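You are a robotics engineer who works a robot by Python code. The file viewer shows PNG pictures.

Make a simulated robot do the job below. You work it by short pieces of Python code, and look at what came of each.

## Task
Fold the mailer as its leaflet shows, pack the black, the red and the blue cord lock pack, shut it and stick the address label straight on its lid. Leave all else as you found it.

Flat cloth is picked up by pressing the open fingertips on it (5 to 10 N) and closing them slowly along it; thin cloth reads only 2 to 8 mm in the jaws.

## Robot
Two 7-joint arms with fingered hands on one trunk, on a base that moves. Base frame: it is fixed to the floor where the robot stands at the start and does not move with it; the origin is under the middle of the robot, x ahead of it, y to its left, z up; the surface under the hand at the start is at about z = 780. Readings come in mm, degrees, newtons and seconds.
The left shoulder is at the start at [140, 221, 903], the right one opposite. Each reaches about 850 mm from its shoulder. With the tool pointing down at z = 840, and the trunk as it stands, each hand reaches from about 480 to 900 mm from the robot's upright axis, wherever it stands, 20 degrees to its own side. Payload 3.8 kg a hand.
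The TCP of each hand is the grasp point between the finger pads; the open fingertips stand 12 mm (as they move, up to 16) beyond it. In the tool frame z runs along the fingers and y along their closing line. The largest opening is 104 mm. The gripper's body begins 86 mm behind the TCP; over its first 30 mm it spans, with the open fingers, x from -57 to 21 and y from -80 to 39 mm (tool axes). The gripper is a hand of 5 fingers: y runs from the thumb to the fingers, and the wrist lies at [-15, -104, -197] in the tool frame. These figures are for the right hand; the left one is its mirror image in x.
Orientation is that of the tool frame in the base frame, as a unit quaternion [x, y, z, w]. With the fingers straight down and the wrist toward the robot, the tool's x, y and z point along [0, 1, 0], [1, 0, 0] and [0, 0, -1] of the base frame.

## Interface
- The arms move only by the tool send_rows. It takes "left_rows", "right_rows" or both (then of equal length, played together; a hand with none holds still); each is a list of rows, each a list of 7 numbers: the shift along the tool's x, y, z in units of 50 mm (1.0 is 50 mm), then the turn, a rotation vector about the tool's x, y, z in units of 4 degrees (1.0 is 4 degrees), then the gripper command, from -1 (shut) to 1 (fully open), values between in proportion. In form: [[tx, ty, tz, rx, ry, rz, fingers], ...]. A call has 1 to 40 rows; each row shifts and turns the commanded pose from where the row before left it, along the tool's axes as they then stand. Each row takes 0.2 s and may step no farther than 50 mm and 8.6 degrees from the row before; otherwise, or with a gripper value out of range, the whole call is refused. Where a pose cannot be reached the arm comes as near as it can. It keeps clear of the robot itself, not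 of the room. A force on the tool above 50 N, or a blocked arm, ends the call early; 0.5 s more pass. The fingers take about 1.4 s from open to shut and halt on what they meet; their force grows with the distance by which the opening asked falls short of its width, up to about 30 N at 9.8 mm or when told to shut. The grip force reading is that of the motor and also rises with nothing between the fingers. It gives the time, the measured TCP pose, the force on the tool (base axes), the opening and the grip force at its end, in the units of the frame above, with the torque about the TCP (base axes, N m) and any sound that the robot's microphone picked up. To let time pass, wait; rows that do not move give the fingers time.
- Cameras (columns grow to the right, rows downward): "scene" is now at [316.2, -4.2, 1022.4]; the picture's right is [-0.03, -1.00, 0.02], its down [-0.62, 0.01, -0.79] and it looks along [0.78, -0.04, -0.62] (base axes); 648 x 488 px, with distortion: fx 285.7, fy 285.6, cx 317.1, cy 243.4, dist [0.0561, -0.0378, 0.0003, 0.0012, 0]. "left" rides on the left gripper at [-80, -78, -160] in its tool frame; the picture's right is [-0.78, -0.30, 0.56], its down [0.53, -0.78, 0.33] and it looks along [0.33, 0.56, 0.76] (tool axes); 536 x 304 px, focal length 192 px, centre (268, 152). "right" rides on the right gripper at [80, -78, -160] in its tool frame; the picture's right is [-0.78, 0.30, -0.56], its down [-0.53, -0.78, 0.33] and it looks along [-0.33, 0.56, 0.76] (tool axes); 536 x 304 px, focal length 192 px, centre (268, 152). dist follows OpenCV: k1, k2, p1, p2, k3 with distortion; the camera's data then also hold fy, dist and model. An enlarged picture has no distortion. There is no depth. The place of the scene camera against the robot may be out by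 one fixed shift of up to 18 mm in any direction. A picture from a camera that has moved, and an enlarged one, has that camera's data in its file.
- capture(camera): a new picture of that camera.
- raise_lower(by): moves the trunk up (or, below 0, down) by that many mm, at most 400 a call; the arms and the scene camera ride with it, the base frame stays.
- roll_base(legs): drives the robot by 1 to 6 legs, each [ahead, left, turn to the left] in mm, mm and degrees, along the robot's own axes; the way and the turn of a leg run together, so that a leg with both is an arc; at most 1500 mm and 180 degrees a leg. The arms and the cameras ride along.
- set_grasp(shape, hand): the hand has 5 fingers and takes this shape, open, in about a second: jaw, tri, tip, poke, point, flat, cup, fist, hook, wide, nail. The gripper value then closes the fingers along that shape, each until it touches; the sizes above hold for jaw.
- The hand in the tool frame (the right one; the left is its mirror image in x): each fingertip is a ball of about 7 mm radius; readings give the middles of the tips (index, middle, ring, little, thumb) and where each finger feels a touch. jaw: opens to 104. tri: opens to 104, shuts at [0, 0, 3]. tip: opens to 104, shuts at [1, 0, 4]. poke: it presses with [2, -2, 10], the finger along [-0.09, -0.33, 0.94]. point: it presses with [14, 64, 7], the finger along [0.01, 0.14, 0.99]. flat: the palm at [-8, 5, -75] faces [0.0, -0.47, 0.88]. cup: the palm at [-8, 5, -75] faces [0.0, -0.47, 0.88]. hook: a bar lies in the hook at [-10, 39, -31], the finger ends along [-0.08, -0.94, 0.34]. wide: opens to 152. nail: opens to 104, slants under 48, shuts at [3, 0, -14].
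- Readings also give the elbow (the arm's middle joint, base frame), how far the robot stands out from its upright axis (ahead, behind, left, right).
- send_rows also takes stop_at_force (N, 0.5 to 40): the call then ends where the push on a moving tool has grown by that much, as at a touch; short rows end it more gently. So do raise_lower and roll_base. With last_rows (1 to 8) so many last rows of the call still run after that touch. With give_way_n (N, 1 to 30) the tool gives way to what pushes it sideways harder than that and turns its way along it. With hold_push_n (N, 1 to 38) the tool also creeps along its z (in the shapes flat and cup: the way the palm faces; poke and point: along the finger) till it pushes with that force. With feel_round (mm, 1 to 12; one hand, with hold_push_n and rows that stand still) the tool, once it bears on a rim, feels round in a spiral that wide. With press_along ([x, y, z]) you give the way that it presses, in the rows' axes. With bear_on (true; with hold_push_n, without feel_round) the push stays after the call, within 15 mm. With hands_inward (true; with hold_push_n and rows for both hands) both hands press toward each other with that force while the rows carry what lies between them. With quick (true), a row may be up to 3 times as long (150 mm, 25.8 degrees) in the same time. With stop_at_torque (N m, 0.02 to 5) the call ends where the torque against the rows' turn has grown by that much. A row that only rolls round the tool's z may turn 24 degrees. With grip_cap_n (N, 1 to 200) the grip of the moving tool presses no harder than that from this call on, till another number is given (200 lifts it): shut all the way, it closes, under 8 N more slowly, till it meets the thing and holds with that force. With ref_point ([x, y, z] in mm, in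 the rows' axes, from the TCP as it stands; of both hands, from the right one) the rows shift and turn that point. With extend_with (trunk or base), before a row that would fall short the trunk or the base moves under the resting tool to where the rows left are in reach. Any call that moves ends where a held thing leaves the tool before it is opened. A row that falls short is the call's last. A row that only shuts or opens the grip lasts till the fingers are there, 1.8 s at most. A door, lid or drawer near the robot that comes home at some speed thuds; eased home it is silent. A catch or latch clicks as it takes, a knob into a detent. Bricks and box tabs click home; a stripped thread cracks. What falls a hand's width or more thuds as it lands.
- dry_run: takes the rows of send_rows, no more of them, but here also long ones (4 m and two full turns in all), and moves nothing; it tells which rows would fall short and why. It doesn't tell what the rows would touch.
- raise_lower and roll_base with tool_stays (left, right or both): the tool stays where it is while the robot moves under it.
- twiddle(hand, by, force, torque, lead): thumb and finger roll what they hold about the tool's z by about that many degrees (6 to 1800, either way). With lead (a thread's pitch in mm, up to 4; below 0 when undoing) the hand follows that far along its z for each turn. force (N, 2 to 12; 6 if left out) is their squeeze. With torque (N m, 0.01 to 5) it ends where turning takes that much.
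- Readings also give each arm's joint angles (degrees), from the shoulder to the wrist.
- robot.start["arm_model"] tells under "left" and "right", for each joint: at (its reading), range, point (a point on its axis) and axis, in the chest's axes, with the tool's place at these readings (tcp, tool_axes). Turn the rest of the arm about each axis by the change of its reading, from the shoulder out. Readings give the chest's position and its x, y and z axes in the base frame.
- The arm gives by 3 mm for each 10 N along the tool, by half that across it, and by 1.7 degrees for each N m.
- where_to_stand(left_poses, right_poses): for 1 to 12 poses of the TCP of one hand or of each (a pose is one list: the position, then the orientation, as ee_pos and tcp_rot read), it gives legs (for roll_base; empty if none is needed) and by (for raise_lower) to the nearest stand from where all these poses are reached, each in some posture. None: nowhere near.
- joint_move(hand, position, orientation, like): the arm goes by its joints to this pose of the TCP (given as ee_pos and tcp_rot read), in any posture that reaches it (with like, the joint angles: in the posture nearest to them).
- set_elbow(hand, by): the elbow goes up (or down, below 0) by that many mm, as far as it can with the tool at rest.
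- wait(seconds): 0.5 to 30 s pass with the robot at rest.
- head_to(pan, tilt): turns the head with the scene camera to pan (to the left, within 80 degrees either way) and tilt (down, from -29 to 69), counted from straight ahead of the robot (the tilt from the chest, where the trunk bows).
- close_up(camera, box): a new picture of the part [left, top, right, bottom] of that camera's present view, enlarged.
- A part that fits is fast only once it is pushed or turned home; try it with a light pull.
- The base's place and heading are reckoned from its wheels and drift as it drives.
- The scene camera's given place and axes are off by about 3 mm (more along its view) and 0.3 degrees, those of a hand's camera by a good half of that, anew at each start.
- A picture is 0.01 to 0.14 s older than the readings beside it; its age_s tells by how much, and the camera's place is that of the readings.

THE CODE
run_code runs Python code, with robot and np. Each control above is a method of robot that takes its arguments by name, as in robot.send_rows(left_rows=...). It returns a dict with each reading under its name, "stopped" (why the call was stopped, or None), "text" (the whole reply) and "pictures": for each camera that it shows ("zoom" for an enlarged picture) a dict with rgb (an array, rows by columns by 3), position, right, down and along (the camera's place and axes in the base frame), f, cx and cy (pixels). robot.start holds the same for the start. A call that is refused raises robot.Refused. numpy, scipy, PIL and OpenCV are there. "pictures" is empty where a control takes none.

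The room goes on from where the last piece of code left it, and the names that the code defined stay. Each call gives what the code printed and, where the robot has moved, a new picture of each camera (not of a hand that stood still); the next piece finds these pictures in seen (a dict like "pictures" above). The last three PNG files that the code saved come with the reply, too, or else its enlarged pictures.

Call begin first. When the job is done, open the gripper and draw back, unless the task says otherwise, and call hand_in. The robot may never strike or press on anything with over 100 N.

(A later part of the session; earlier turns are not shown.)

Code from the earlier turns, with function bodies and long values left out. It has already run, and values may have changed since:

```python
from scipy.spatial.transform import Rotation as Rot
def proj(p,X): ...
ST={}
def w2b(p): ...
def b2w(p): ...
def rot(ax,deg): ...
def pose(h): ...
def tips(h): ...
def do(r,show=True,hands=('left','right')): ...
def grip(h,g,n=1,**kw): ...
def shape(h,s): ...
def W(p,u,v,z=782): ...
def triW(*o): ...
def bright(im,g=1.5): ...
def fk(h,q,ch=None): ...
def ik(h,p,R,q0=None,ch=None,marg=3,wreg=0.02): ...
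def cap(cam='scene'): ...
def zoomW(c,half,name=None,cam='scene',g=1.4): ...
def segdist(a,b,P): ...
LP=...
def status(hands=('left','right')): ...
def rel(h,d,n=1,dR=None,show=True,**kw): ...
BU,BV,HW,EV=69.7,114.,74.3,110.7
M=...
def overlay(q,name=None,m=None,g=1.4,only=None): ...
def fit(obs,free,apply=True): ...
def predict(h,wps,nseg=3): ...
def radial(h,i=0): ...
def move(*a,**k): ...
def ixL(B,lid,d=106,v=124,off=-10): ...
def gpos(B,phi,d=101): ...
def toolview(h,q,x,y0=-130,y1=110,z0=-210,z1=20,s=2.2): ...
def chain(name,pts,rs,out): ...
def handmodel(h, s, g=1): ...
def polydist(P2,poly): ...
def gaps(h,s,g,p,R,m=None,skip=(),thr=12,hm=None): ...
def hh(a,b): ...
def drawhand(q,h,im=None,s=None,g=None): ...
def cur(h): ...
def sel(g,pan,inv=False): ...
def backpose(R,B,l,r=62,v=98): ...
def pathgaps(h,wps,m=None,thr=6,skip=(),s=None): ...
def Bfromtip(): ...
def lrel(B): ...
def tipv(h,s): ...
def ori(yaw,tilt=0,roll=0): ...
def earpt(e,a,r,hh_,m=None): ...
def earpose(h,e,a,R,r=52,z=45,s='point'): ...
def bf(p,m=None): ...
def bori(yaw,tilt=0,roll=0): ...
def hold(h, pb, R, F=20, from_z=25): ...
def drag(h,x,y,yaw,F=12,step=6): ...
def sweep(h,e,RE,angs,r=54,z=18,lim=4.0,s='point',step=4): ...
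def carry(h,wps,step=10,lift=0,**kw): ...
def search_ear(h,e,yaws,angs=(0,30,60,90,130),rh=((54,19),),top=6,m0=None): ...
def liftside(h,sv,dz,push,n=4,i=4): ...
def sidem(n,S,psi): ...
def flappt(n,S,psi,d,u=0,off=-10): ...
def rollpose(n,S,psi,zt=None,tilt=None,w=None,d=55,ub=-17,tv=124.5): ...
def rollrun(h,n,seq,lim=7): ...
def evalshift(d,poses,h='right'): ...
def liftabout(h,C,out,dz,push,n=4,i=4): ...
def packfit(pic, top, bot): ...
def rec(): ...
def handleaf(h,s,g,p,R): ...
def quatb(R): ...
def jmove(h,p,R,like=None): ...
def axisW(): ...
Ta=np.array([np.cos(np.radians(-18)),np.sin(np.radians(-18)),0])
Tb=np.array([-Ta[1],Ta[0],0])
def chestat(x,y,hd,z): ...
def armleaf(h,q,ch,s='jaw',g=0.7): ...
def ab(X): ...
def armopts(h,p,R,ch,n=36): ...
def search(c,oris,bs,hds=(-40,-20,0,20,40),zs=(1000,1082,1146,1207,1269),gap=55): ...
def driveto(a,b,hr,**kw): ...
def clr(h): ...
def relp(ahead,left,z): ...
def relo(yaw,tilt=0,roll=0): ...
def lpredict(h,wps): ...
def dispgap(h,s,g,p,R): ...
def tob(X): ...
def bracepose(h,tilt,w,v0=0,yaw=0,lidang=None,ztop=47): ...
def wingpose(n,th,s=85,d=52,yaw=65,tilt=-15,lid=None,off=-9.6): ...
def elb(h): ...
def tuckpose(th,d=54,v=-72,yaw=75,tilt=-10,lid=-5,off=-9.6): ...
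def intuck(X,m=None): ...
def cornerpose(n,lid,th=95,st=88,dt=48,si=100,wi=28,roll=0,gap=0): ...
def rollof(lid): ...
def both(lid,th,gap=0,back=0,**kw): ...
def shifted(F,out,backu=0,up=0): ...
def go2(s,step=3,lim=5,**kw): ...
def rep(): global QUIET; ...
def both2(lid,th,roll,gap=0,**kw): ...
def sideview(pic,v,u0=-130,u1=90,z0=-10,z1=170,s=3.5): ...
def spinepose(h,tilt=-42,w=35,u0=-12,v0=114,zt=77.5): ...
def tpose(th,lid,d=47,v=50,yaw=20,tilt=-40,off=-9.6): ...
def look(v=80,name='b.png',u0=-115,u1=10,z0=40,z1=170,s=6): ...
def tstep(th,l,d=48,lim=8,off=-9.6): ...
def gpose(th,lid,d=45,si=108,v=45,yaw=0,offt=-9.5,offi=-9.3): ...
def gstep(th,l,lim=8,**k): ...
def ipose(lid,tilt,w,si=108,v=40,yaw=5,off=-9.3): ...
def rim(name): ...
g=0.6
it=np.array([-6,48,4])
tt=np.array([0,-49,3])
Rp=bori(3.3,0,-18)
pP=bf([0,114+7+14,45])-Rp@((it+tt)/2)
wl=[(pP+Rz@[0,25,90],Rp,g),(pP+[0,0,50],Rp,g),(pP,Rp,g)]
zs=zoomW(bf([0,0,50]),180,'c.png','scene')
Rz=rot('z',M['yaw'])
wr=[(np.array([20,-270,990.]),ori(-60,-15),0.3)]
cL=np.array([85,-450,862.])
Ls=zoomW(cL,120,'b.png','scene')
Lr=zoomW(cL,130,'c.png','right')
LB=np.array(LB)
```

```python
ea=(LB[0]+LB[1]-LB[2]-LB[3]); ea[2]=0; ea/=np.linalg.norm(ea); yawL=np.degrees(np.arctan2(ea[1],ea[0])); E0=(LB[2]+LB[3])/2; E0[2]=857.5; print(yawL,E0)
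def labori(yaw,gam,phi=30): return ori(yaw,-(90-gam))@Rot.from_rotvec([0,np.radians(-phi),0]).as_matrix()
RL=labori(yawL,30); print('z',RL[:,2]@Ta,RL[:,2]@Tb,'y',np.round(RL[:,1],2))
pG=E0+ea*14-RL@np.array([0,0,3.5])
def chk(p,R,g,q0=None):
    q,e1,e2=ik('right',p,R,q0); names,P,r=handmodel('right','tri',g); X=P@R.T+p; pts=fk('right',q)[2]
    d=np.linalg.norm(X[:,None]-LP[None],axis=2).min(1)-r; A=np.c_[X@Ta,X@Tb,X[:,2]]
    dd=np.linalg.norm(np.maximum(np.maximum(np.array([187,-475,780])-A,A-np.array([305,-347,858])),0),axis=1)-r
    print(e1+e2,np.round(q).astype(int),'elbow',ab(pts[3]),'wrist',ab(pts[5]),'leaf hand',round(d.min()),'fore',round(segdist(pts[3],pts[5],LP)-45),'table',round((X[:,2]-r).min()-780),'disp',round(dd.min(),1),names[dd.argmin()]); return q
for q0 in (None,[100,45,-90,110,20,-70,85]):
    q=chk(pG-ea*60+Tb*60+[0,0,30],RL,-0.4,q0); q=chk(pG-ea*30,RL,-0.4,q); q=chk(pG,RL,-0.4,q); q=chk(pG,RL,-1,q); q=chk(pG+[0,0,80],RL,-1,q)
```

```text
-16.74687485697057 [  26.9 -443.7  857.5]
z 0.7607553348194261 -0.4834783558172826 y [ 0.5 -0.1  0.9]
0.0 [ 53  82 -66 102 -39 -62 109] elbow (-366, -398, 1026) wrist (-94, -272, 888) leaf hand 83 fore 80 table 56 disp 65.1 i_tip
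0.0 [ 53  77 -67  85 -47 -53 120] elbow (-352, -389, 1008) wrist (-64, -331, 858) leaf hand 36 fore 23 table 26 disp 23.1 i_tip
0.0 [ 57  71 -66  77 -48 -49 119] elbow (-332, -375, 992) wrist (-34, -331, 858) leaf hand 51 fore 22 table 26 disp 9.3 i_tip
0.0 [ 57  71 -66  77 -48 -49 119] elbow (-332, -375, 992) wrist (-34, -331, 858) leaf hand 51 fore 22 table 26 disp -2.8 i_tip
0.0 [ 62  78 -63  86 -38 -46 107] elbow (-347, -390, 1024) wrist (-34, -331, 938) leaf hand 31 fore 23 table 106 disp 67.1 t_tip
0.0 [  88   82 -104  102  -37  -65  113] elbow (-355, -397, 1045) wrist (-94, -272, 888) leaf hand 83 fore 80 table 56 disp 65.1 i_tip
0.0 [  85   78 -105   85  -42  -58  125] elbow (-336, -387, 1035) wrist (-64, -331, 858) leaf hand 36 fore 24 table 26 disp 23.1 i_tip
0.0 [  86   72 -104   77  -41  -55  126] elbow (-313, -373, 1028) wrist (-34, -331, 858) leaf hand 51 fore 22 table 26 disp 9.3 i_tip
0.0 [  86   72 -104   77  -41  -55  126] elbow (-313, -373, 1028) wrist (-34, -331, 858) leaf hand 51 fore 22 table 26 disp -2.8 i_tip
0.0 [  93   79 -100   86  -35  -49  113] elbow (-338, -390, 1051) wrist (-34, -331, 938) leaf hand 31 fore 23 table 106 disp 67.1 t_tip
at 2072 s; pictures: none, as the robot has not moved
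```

```python
x,y,hd=axisW(); A=ab(np.array([x,y,0])); print(A)
driveto(A[0]+15,A[1]+105,hd+18)
status(); shape('right','tri'); grip('right',-0.4,2,grip_cap_n=200)
RL=labori(yawL,30,34); pG=E0+ea*12-RL@np.array([0,0,3.5])+[0,0,1]
q=chk(pG-ea*60+Tb*60+[0,0,30],RL,-0.4); q=chk(pG-ea*30+Tb*10,RL,-0.4,q); q=chk(pG,RL,-0.4,q); q=chk(pG,RL,-1,q); q=chk(pG+[0,0,80],RL,-1,q)
wr=[(pG-ea*70+Tb*110+[0,0,70],RL,-0.4),(pG-ea*50+Tb*45+[0,0,15],RL,-0.4)]
print(predict('right',wr)); move(right=wr+[(pG-ea*30+Tb*10,RL,-0.4),(pG,RL,-0.4)],step=15,dry=True)
```

```text
(-577, 82, 0)
axis (-561, 183, 0) hr 9.5 None
  left jaw p [115.4 309.9 941.4] F [ 0.1 -0.6  0.5] w 84.7 gf 0.0 idx [163.7 296.8 939.6] th [ 66.5 314.9 938.1] 
  right jaw p [  64.5 -176.   989.2] F [-0.8  0.   0.4] w 71.6 gf 0.0 idx [  89.6 -209.2  994.9] th [  45.  -141.5  975.1] clr 204
  right tri p [  64.7 -175.6  989.3] F [ 0.1  0.3 -0.3] w 31.1 gf 0.0 idx [  84.3 -191.8  992. ] th [  54.4 -157.4  980.4] clr 204
0.0 [ 52  88 -68  94 -43 -57 121] elbow (-372, -305, 1050) wrist (-91, -259, 885) leaf hand 88 fore 101 table 54 disp 66.8 i_tip
0.0 [ 53  80 -69  75 -52 -49 130] elbow (-347, -293, 1018) wrist (-61, -309, 855) leaf hand 58 fore 56 table 24 disp 24.8 i_tip
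0.0 [ 57  74 -68  65 -56 -44 132] elbow (-324, -278, 1000) wrist (-31, -318, 855) leaf hand 63 fore 52 table 24 disp 10.0 i_tip
0.0 [ 57  74 -68  65 -56 -44 132] elbow (-324, -278, 1000) wrist (-31, -318, 855) leaf hand 63 fore 52 table 24 disp -1.1 i_tip
0.0 [ 61  82 -65  74 -46 -39 120] elbow (-344, -294, 1034) wrist (-31, -318, 935) leaf hand 44 fore 44 table 104 disp 68.5 t_tip
(73, 0, array([ 47.5,  85.2, -64.3,  87.5, -46.2, -54.5, 123.4]))
every row is in reach
right fingertips at the last pose, as now bent (base frame): [[798.0, 74.0, 876.0], [793.0, 57.0, 880.0], [725.0, 59.0, 884.0], [715.0, 50.0, 889.0], [772.0, 60.0, 839.0]]
at 2077 s; pictures: scene, right, left
```

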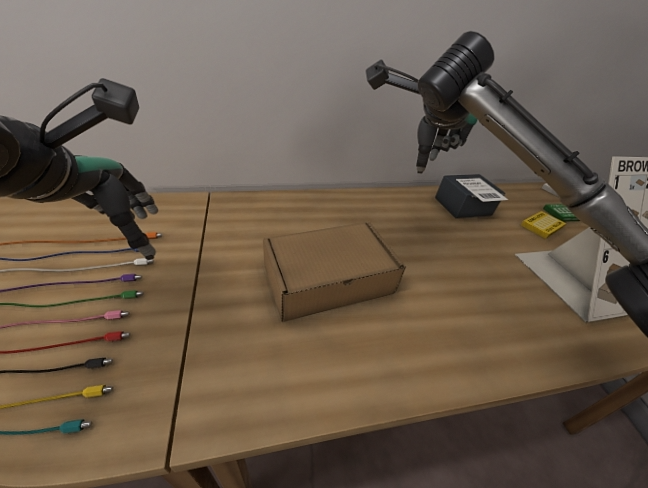

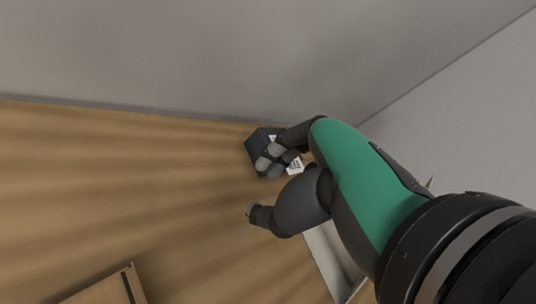

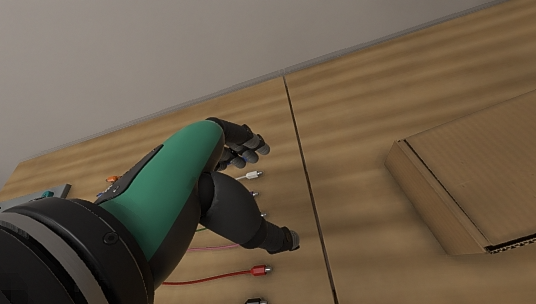

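```python
RL=labori(yawL,33,34); pG=E0+ea*12-RL@np.array([0,0,3.5])+[0,0,1]
wr=[(pG-ea*70+Tb*110+[0,0,70],RL,-0.4),(pG-ea*45+Tb*35+[0,0,12],RL,-0.4)]
move(right=wr[:1],step=15,ang=5,stop_at_force=4,show=False); print(clr('right'))
move(right=wr[1:],step=10,stop_at_force=3); print(clr('right'),ST['right_joint angles'])
do(robot.head_to(pan=-38,tilt=28),False)
Ls=zoomW(E0+ea*15,110,'a.png','scene'); Lr=zoomW(E0+ea*15,100,'b.png','right'); zw=zoomW(fk('right',ST['right_joint angles'])[2][5],200,'c.png','scene')
```

```text
{'hand': 114, 'part': 'l', 'upper': 292, 'fore': 150, 'elbow': (-384, -309, 1073)}
  right tri p [   4.4 -397.1  871.8] F [-1.1  0.2 -0.1] w 31.4 gf 0.1 idx [  24.6 -397.6  887.4] th [  -5.6 -395.9  851.4] clr 67
{'hand': 76, 'part': 'wrist_tip', 'upper': 260, 'fore': 77, 'elbow': (-364, -301, 1035)} [43.6, 84.9, -58.5, 85.7, -44.6, -49.8, 120.9]
at 2090 s; pictures: scene, right, a.png, b.png, c.png
```

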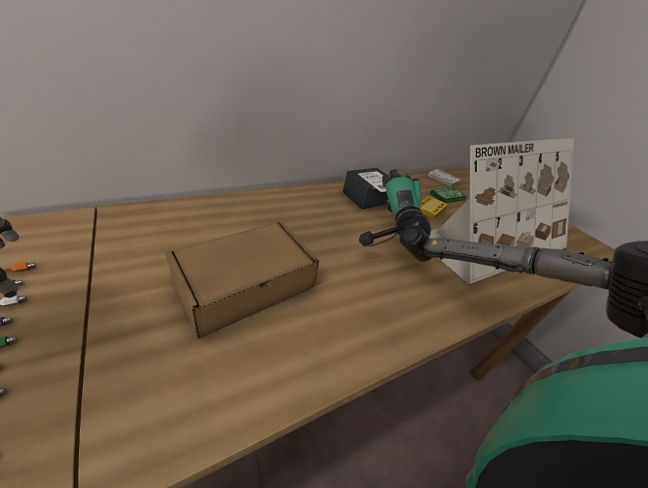

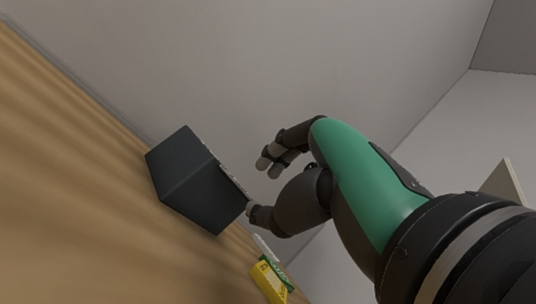

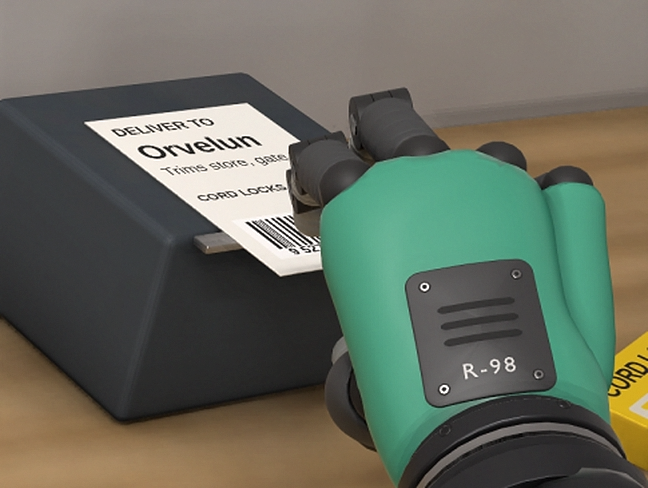

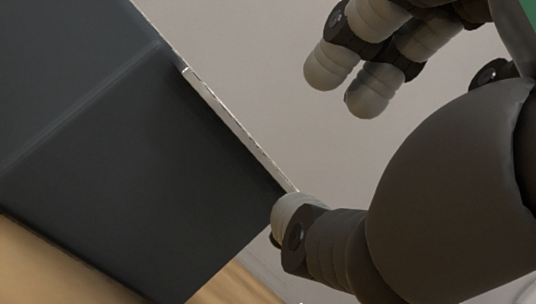

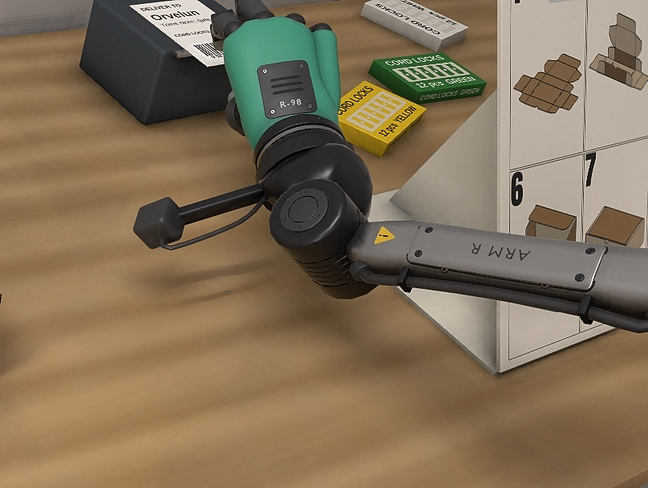

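```python
print('cam',np.round(b2w(Lr['position']),1))
for z in (856,858,860): print(z,[ab(W(Ls,*px,z)) for px in [(279,276),(84,122),(247,103)]])
X,e=triW((Ls,203,243),(Lr,186,73)); print('bar end',ab(X),np.round(X,1),e)
X,e=triW((Ls,121,421),(Lr,0,213)); print(ab(X))
for nm,X in (('NL',LB[3]),('NR',LB[2]),('FL',LB[0]),('bar',LB[4])): print(nm,np.round(proj(Lr,w2b(X)[None]),0),np.round(proj(Ls,w2b(X)[None]),0))
Lr2=zoomW(E0+ea*10,50,'b.png','right')
for nm,X in (('NL',LB[3]),('NR',LB[2]),('bar',LB[4])): print(nm,np.round(proj(Lr2,w2b(X)[None]),0))
```

```text
cam [ -59.7 -215.   854.6]
856 [(164, -383, 856), (279, -381, 856), (280, -458, 856)]
858 [(161, -380, 858), (275, -378, 858), (277, -455, 858)]
860 [(158, -377, 860), (272, -375, 860), (273, -451, 860)]
bar end (193, -372, 854) [  68.4 -413.7  853.9] [0.5, 0.5]
(200, -369, 779)
NL [241. 119.] [266. 278.]
NR [327. 220.] [437. 250.]
FL [119. -23.] [ 74. 122.]
bar [182.  64.] [190. 248.]
NL [199.  73.]
NR [372. 275.]
bar [ 82. -38.]
at 2090 s; pictures: b.png
```

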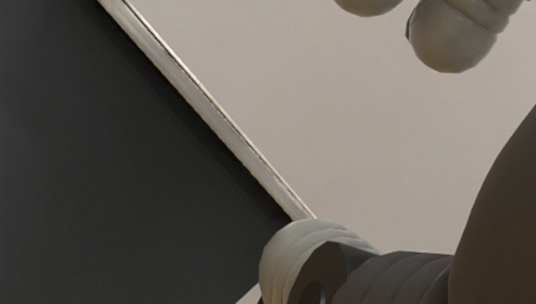

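```python
E1=E0+Ta*1.5-Tb*7; E1[2]=856.8
pG=E1+ea*12-RL@np.array([0,0,3.5])+[0,0,0.5]
move(right=[(pG-ea*28+Tb*5,RL,-0.4)],step=6,stop_at_force=3,show=False); print(clr('right'),[ab(t) for t in np.array(tips('right'))[[0,1,4]]])
QUIET={'left'}
move(right=[(pG,RL,-0.4)],step=3,stop_at_force=2.5); print(clr('right'),[ab(t) for t in np.array(tips('right'))[[0,1,4]]],ab(E1))
Ls=zoomW(E1+ea*15,110,'a.png','scene'); Lr=zoomW(E1+ea*15,70,'b.png','right')
```

```text
{'hand': 46, 'part': 'wrist_tip', 'upper': 241, 'fore': 44, 'elbow': (-349, -292, 1012)} [(167, -409, 876), (159, -424, 880), (138, -416, 840)]
  right tri p [  35.5 -451.1  857.5] F [ 0.2 -0.8 -0.3] w 31.4 gf 0.1 idx [  55.8 -451.6  873. ] th [  25.4 -450.   837.2] clr 36
{'hand': 57, 'part': 'wrist_tip', 'upper': 222, 'fore': 46, 'elbow': (-329, -278, 992)} [(193, -412, 873), (185, -428, 878), (163, -420, 837)] (164, -421, 857)
at 2095 s; pictures: scene, right, a.png, b.png
```

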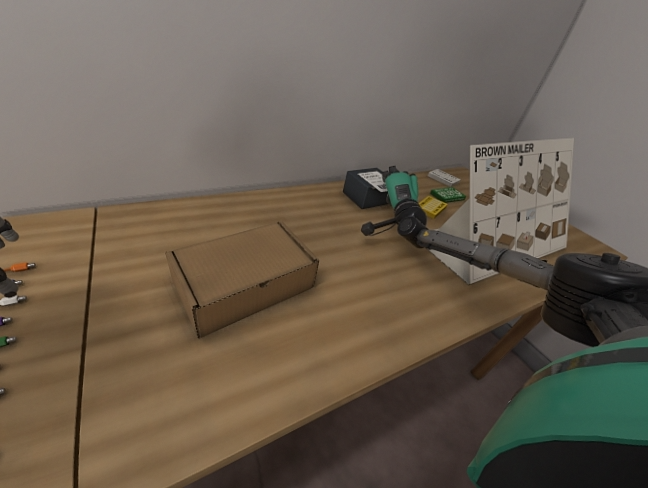

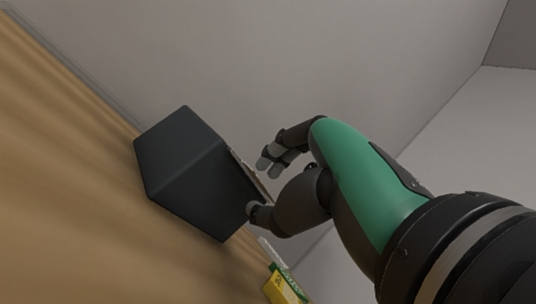

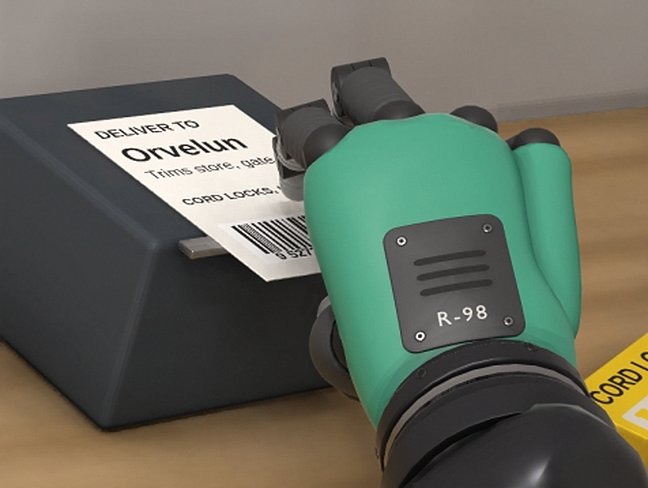

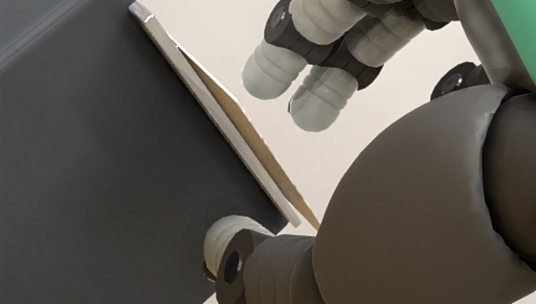

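```python
move(right=[(pG+[0,0,4],RL,-0.55)],step=2,stop_at_force=3,show=False)
grip('right',-0.8,3,grip_cap_n=15); grip('right',-1,4)
rep(); print([ab(t) for t in np.array(tips('right'))[[0,1,4]]])
Ls=zoomW(E1+ea*35,110,'a.png','scene'); Lr=zoomW(E1+ea*25,70,'b.png','right')
```

```text
touch right i W[  50.2 -450.8  859.8] t W[  36.1 -451.   861.6]
  right tri p [  37.9 -451.5  862.7] F [0.1 0.6 0.5] w 7.9 gf 3.3 idx [  49.4 -449.   865.1] th [  35.7 -450.6  856.6] clr 35
  touch right i W[  53.4 -451.7  860.7] m W[  38.1 -461.   861.8] t W[  34.6 -448.7  861. ]
  right tri p [  37.7 -451.9  864. ] F [-1.1  0.2  1.9] w 3.1 gf 14.7 idx [  48.8 -449.5  864.1] th [  35.8 -450.9  858. ] clr 36
  touch right i W[  53.2 -450.7  860.5] m W[  38.4 -461.1  862.3] t W[  34.3 -448.2  862. ]
FL [0.1 0.3 0.1] FR [0.5 0.  1.4]
[(185, -412, 864), (173, -426, 868), (173, -418, 858)]
at 2099 s; pictures: scene, right, a.png, b.png
```

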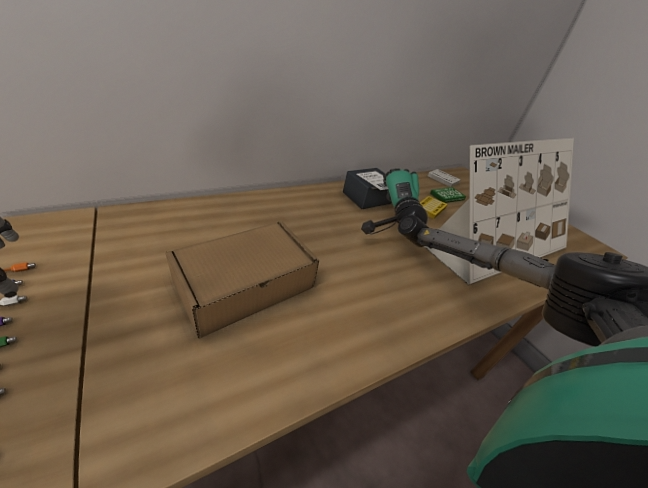

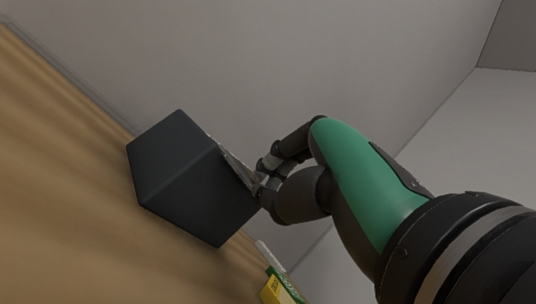

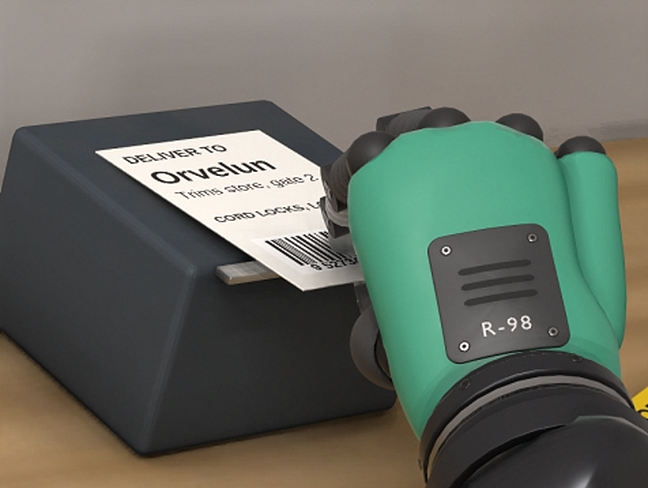

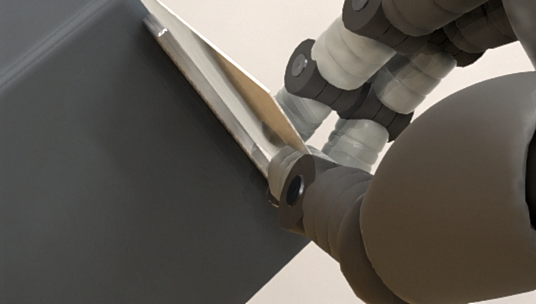

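```python
for k in range(3):
    r=rel('right',[0,0,8],4,stop_at_force=5,show=False); rep()
    if r.get('stopped'): break
Ls=zoomW(E1+ea*45+[0,0,10],110,'a.png','scene'); Lr=zoomW(E1+ea*45+[0,0,10],90,'b.png','right')
```

```text
touch right i W[  47.  -450.2  867.6] m W[  37.4 -460.   868.1] t W[  33.9 -449.9  869.4]
  touch right i W[  47.3 -450.4  867.7] m W[  36.9 -459.3  868.1] t W[  35.9 -450.6  868.5]
FL [-0.   0.1 -0.3] FR [ 0.4 -0.   0.6]
  touch right i W[  43.1 -449.6  876.2] m W[  33.8 -460.9  877.1] t W[  34.3 -452.4  876.8]
  touch right i W[  43.1 -449.6  875.7] m W[  33.5 -461.3  876.2] t W[  34.4 -452.5  877.1]
FL [ 0.4  0.4 -0.1] FR [ 0.1 -0.1  0.2]
  touch right i W[  44.8 -448.7  883.4] m W[  32.9 -459.6  886.3] t W[  36.1 -452.1  884.9]
  touch right i W[  44.2 -449.7  882.3] m W[  32.5 -459.1  886.4] t W[  35.6 -451.6  884.2]
FL [ 0.1 -0.1 -0.1] FR [ 0.1 -0.1  0.2]
at 2105 s; pictures: scene, right, a.png, b.png
```

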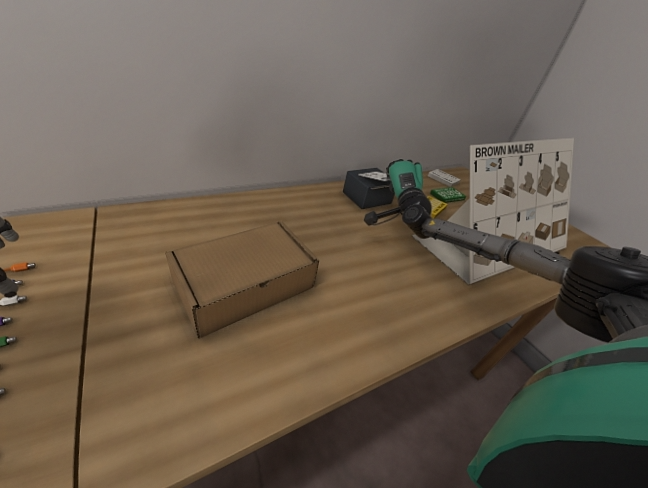

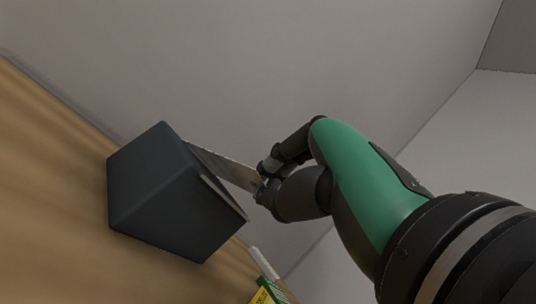

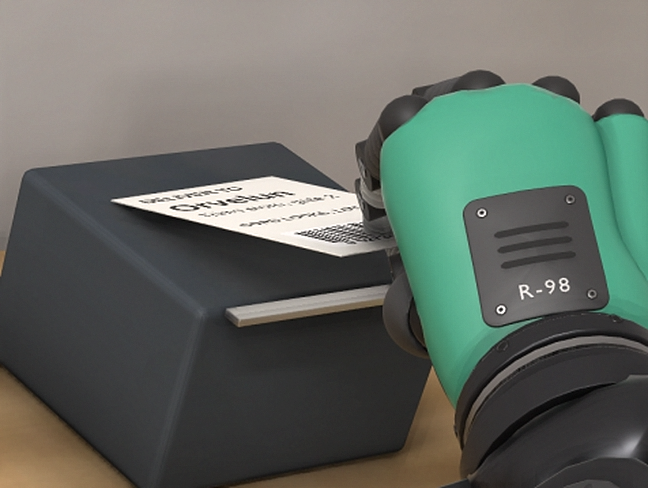

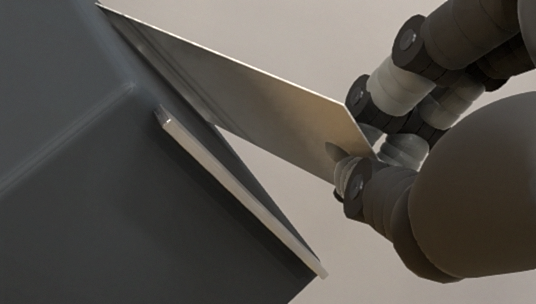

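```python
status()
print(pose('right'))
print(tips('right'))
print(clr('right'), elb('right'))
p=cap('scene'); 
from PIL import Image
Image.fromarray(p['rgb']).save('s.png')
p=cap('right'); Image.fromarray(p['rgb']).save('r.png')
```

```text
left jaw p [115.5 310.2 941.2] F [ 1.3 -0.2  0.2] w 84.7 gf 0.1 idx [163.8 297.2 939.4] th [ 66.7 315.3 937.9] 
  right tri p [  37.1 -451.3  887.3] F [ 0.5 -0.8  0. ] w 0.0 gf 15.3 idx [  44.6 -449.6  886.2] th [  34.5 -451.8  881.3] clr 33
(array([  37.1, -451.3,  887.3]), array([[ 0.7,  0.5,  0.5],
       [ 0.7, -0.2, -0.7],
       [-0.3,  0.8, -0.4]]))
[[  44.6 -449.6  886.2]
 [  33.1 -459.1  890.9]
 [ -15.3 -419.1  919.8]
 [ -26.9 -422.5  925.7]
 [  34.5 -451.8  881.3]]
{'hand': 48, 'part': 'wrist_tip', 'upper': 231, 'fore': 43, 'elbow': (-336, -285, 1005)} (-336, -284, 1006)
at 2105 s; pictures: s.png, r.png
```

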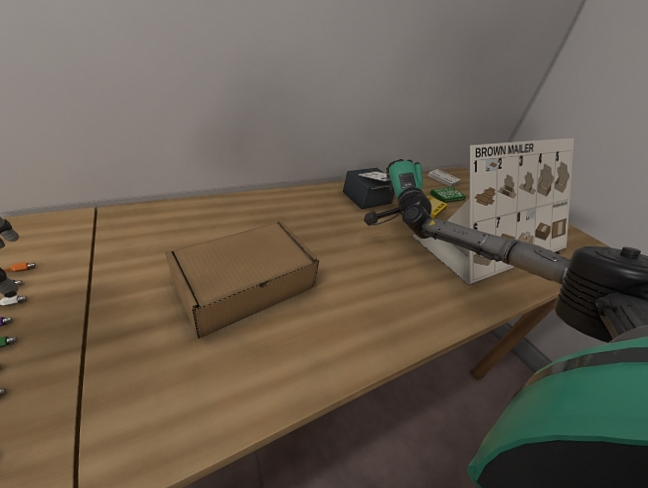

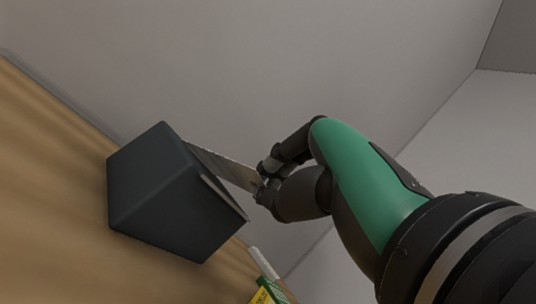

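```python
p,R=pose('right')
print(Ta,Tb)
r=move(right=[(p+np.array([0,0,30])+Tb*5,R,-1)],step=5)
print(clr('right'))
q=zoomW(pose('right')[0]+Ta*50,110,'a.png')
q=robot.close_up(camera='right',box=[130,90,330,250])['pictures']['zoom']; Image.fromarray(bright(q['rgb'],1.4)).save('b.png')
```

```text
[ 1.  -0.3  0. ] [0.3 1.  0. ]
  touch right i W[  45.6 -443.7  913.2] m W[  31.7 -453.5  916.5] t W[  38.  -446.8  913.9]
  right tri p [  38.8 -446.2  916.8] F [-0.2  0.8 -0.2] w 0.0 gf 15.4 idx [  46.2 -444.5  915.7] th [  36.9 -447.   911.4] clr 35
{'hand': 46, 'part': 'wrist_tip', 'upper': 239, 'fore': 45, 'elbow': (-342, -290, 1018)}
at 2106 s; pictures: scene, right, a.png, b.png
```

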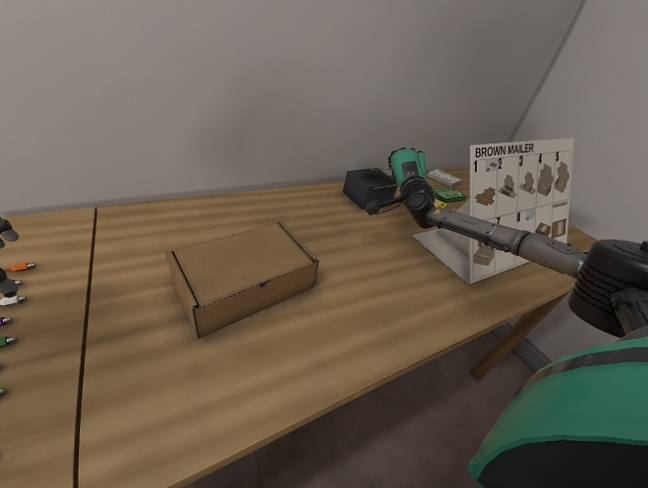

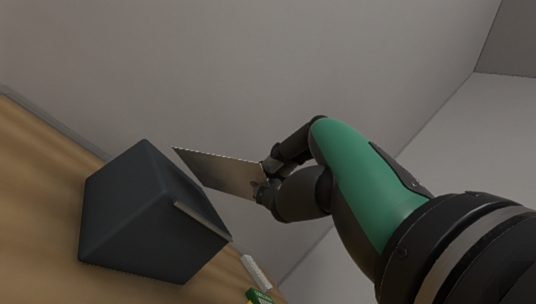

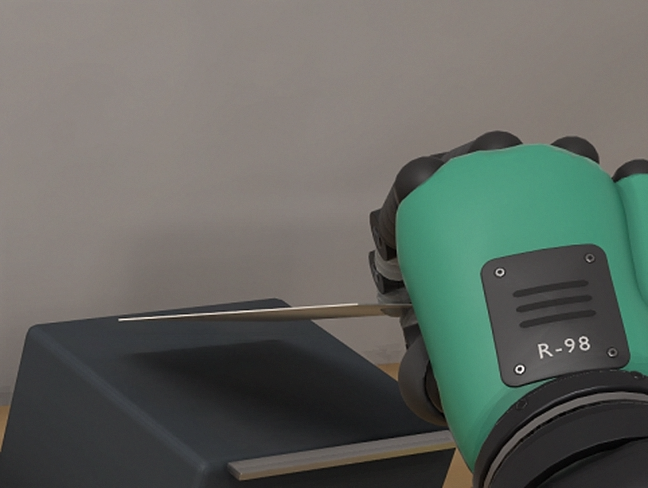

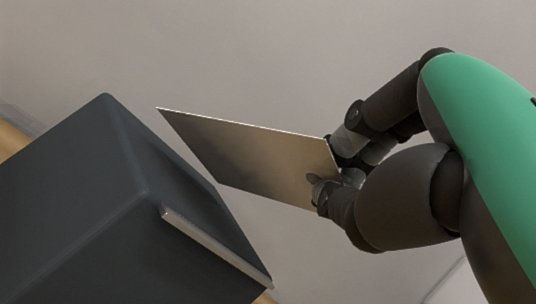

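```python
p,R=pose('right')
wp=[(p+np.array([0,0,25])+Tb*15,R,-1),(p+np.array([0,0,40])+Tb*80,R,-1),(p+np.array([0,0,40])+Tb*160-Ta*20,R,-1)]
r=move(right=wp,step=10,dry=True)
print(r['text'] if isinstance(r,dict) else r)
```

```text
every row is in reach
right fingertips at the last pose, as now bent (base frame): [[732.0, 219.0, 957.0], [727.0, 204.0, 962.0], [664.0, 213.0, 991.0], [657.0, 204.0, 997.0], [725.0, 212.0, 953.0]]
every row is in reach
right fingertips at the last pose, as now bent (base frame): [[732.0, 219.0, 957.0], [727.0, 204.0, 962.0], [664.0, 213.0, 991.0], [657.0, 204.0, 997.0], [725.0, 212.0, 953.0]]
at 2106 s; pictures: scene
```

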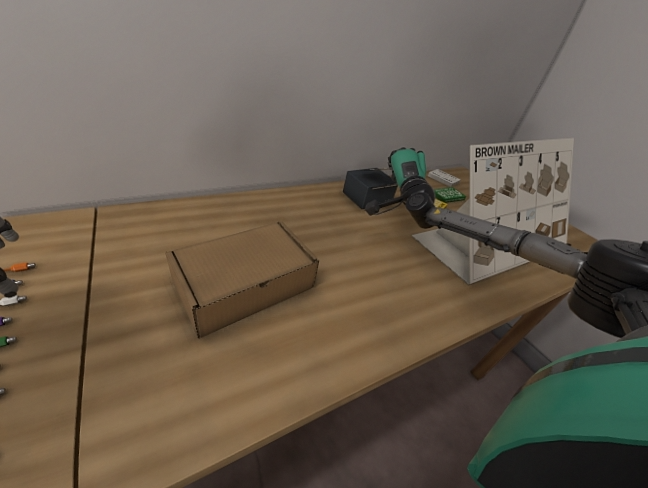

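```python
r=move(right=wp,step=10)
print(clr('right'))
q=zoomW(pose('right')[0]+Ta*50,110,'a.png')
q=robot.close_up(camera='right',box=[130,90,330,250])['pictures']['zoom']; Image.fromarray(bright(q['rgb'],1.4)).save('b.png')
```

```text
touch right i W[  76.3 -285.   954.1] m W[  63.3 -293.8  956.7] t W[  69.6 -289.   955.6]
  right tri p [  68.4 -288.8  958.2] F [0.1 0.1 1.2] w 0.0 gf 15.3 idx [  77.2 -286.3  956.1] th [  67.7 -289.4  952.3] clr 166
{'hand': 173, 'part': 'palm', 'upper': 243, 'fore': 176, 'elbow': (-343, -293, 1029)}
at 2110 s; pictures: scene, right, a.png, b.png
```

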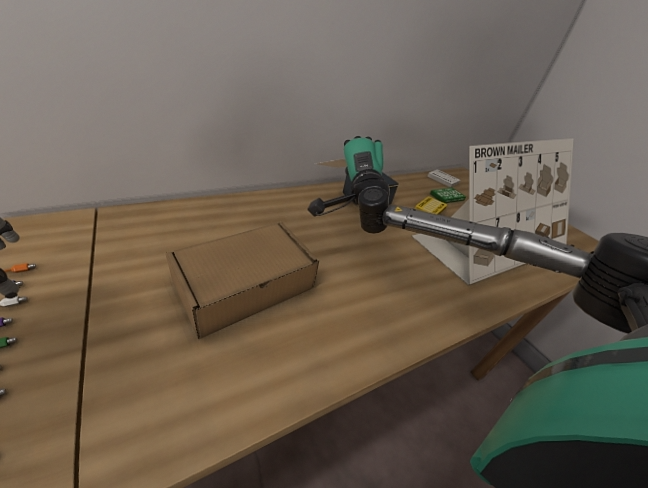

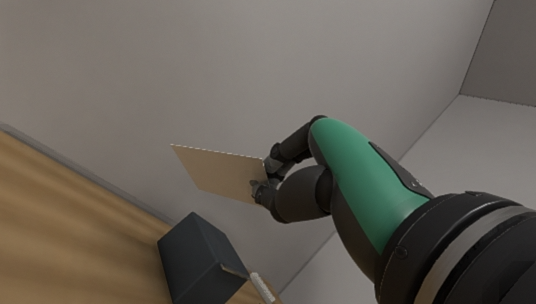

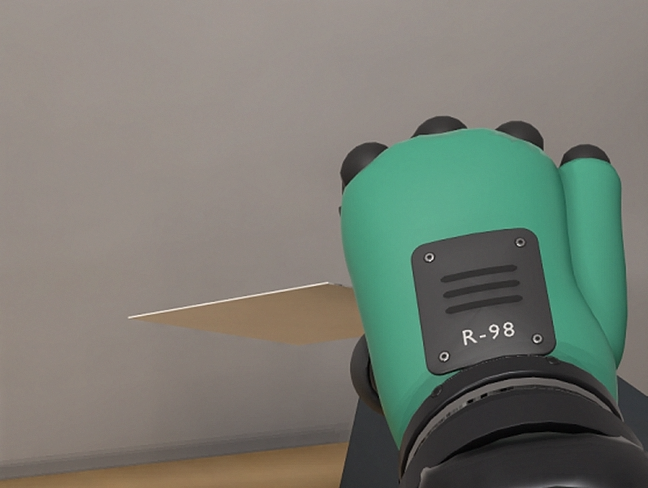

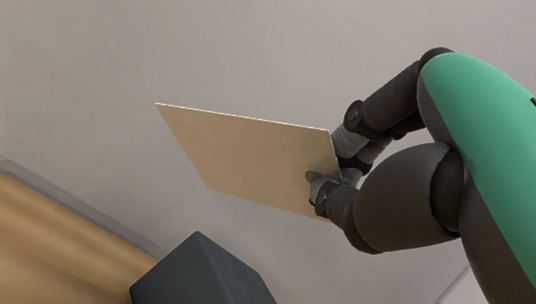

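```python
qs=zoomW(pose('right')[0]+Ta*50,110)
qr=robot.close_up(camera='right',box=[150,125,290,215])['pictures']['zoom']
Image.fromarray(bright(qs['rgb'],1.4)).resize((1296,976),Image.LANCZOS).save('a.png')
im=Image.fromarray(bright(qr['rgb'],1.6)); print(im.size); im.resize((im.size[0]*2,im.size[1]*2),Image.LANCZOS).save('b.png')
```

```text
(536, 304)
at 2110 s; pictures: a.png, b.png
```

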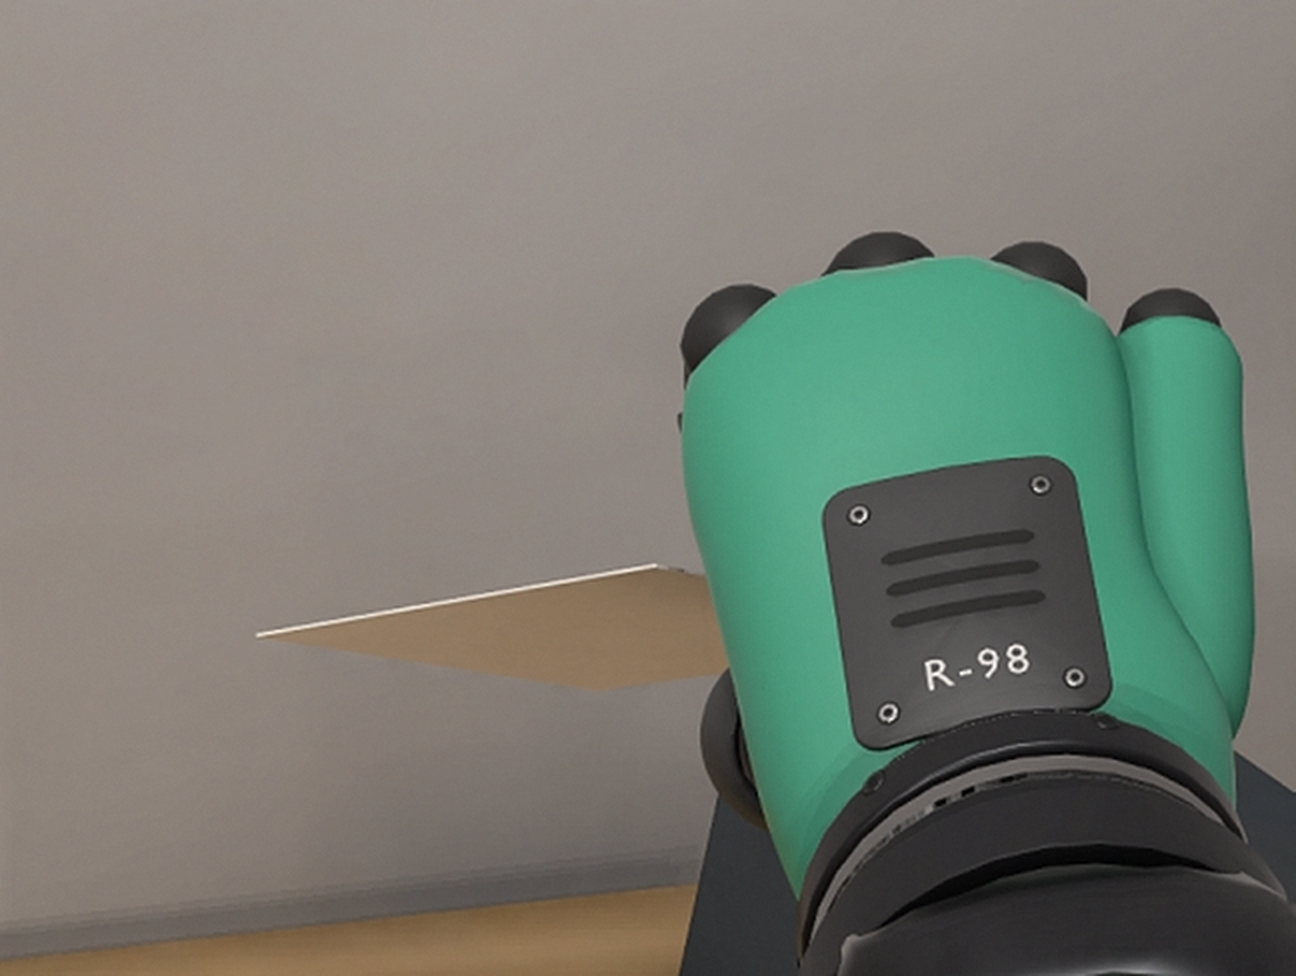

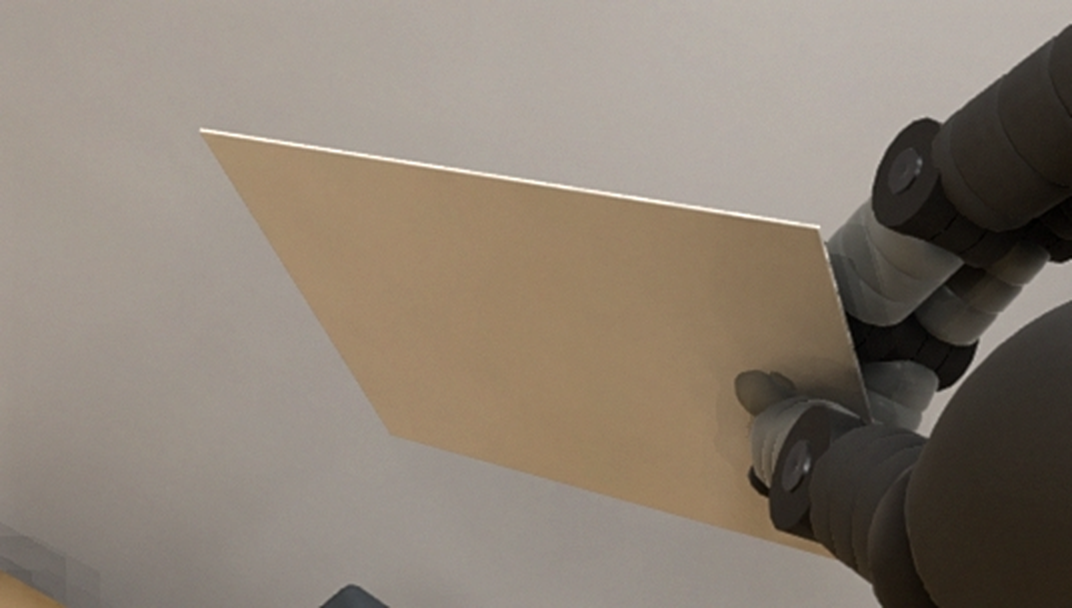

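```python
from scipy.optimize import least_squares
LC={'FL':(57,38),'FR':(57,-38),'NL':(-57,38),'NR':(-57,-38)}
def labR(yaw,pitch,roll): return rot('z',yaw)@rot('y',pitch)@rot('x',roll)
def fitlab(obs,x0,lines=()):
    def pts(x,k): return x[:3]+labR(*x[3:6])@np.array([LC[k][0],LC[k][1],0.])
    def res(x):
        o=[]
        for pic,k,px in obs:
            X=w2b(pts(x,k)); d=np.dot(X-pic['position'],pic['along'])
            o+=list((proj(pic,X)-np.array(px))*d/pic['f'])
        for pic,k1,k2,px in lines:
            X1=w2b(pts(x,k1)); X2=w2b(pts(x,k2)); a=proj(pic,X1); b=proj(pic,X2); d=np.dot((X1+X2)/2-pic['position'],pic['along'])
            n=np.array([-(b-a)[1],(b-a)[0]]); n/=np.linalg.norm(n)
            o.append(np.dot(np.array(px)-a,n)*d/pic['f'])
        return np.array(o)
    s=least_squares(res,x0)
    print('lab',s.x.round(1),'res',s.fun.round(1)); 
    for k in LC: print(k,pts(s.x,k).round(1))
    return s.x
def h2(p): return ((p[0]+0.5)/2-0.5,(p[1]+0.5)/2-0.5)
p,R=pose('right')
x0=np.r_[p+Ta*45-[0,0,12],-17,14,0]
obsR=[(qr,'FL',h2((201,130))),(qr,'NL',h2((819,228))),(qr,'FR',h2((390,435)))]
obsS=[(qs,'FL',h2((257,635))),(qs,'NL',h2((657,566))),(qs,'FR',h2((601,690)))]
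lnR=[(qr,'FR','NR',h2((826,555))),(qr,'NL','NR',h2((869,420)))]
xr=fitlab(obsR,x0,lnR); xb=fitlab(obsR+obsS,x0,lnR)
for k,a,b in zip(['FL','NL','FR'],obsR,obsS): print(k,triW((qr,)+a[2],(qs,)+b[2]))
print(p)
```

```text
Traceback (most recent call last):
  File "code268", line 9, in res
    X=w2b(pts(x,k)); d=np.dot(X-pic['position'],pic['along'])
          ~~~^^^^^
  File "code268", line 5, in pts
    def pts(x,k): return x[:3]+labR(*x[3:6])@np.array([LC[k][0],LC[k][1],0.])
                               ~~~~^^^^^^^^^
  File "code268", line 3, in labR
    def labR(yaw,pitch,roll): return rot('z',yaw)@rot('y',pitch)@rot('x',roll)
                                                  ~~~^^^^^^^^^^^
  File "code9", line 6, in rot
    a={'u':[1,0,0],'v':[0,1,0],'z':[0,0,1]}[ax] if isinstance(ax,str) else np.array(ax,float)/np.linalg.norm(ax)
      ~~~~~~~~~~~~~~~~~~~~~~~~~~~~~~~~~~~~~^^^^
KeyError: 'y'
at 2110 s; pictures: none, as the robot has not moved
```

```python
def labR(yaw,pitch,roll): return rot('z',yaw)@rot('v',pitch)@rot('u',roll)
xr=fitlab(obsR,x0,lnR); xb=fitlab(obsR+obsS,x0,lnR)
for k,a,b in zip(['FL','NL','FR'],obsR,obsS): print(k,triW((qr,)+a[2],(qs,)+b[2]))
print(p)
```

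```text
lab [ 111.3 -296.7  935.4  -12.    29.    14.2] res [ 0.   0.1 -0.1 -0.  -0.1 -0.1 -0.1  0.2]
FL [ 172.2 -272.   916. ]
FR [ 148.  -342.2  899.7]
NL [  74.6 -251.2  971.2]
NR [  50.5 -321.4  954.9]
lab [ 111.1 -297.7  935.4  -12.2   29.    13.9] res [ 0.6  0.9 -0.   0.5  0.7  0.3 -0.6 -0.  -0.6 -0.4 -1.3  0.  -0.2  0.3]
FL [ 172.  -273.1  915.8]
FR [ 147.7 -343.3  899.9]
NL [  74.5 -252.   971. ]
NR [  50.3 -322.3  955.1]
FL (array([ 170.9, -271.6,  916.4]), [0.8, 0.8])
NL (array([  74.1, -251.7,  971.1]), [0.6, 0.6])
FR (array([ 149.9, -347. ,  898.6]), [0.9, 0.9])
[  68.4 -288.8  958.2]
at 2110 s; pictures: none, as the robot has not moved
```

```python
q=robot.close_up(camera='scene',box=[500,190,590,258])['pictures']['zoom']; Image.fromarray(bright(q['rgb'],1.3)).resize((1296,976),Image.LANCZOS).save('a.png')
qb=zoomW(bf([0,0,50]),160); im=Image.fromarray(bright(qb['rgb'],1.4)).resize((1296,976),Image.LANCZOS); im.save('b.png')
overlay(qb,'c.png')
print(M)
```

```text
{'x': 36.2, 'y': 35.0, 'yaw': -10.1, 'z': 782, 'pitch': 0, 'roll': 0, 'F': 90, 'B': 89, 'lid': 91.5, 'tuck': 90, 'eFL': 85.3, 'eFR': 87, 'eBL': 88.9, 'eBR': 87, 'SL': 90, 'SR': 90, 'spL': 88, 'spR': 88, 'IL': 92, 'IR': 92, 'wL': 90, 'wR': 90}
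at 2110 s; pictures: a.png, b.png, c.png
```

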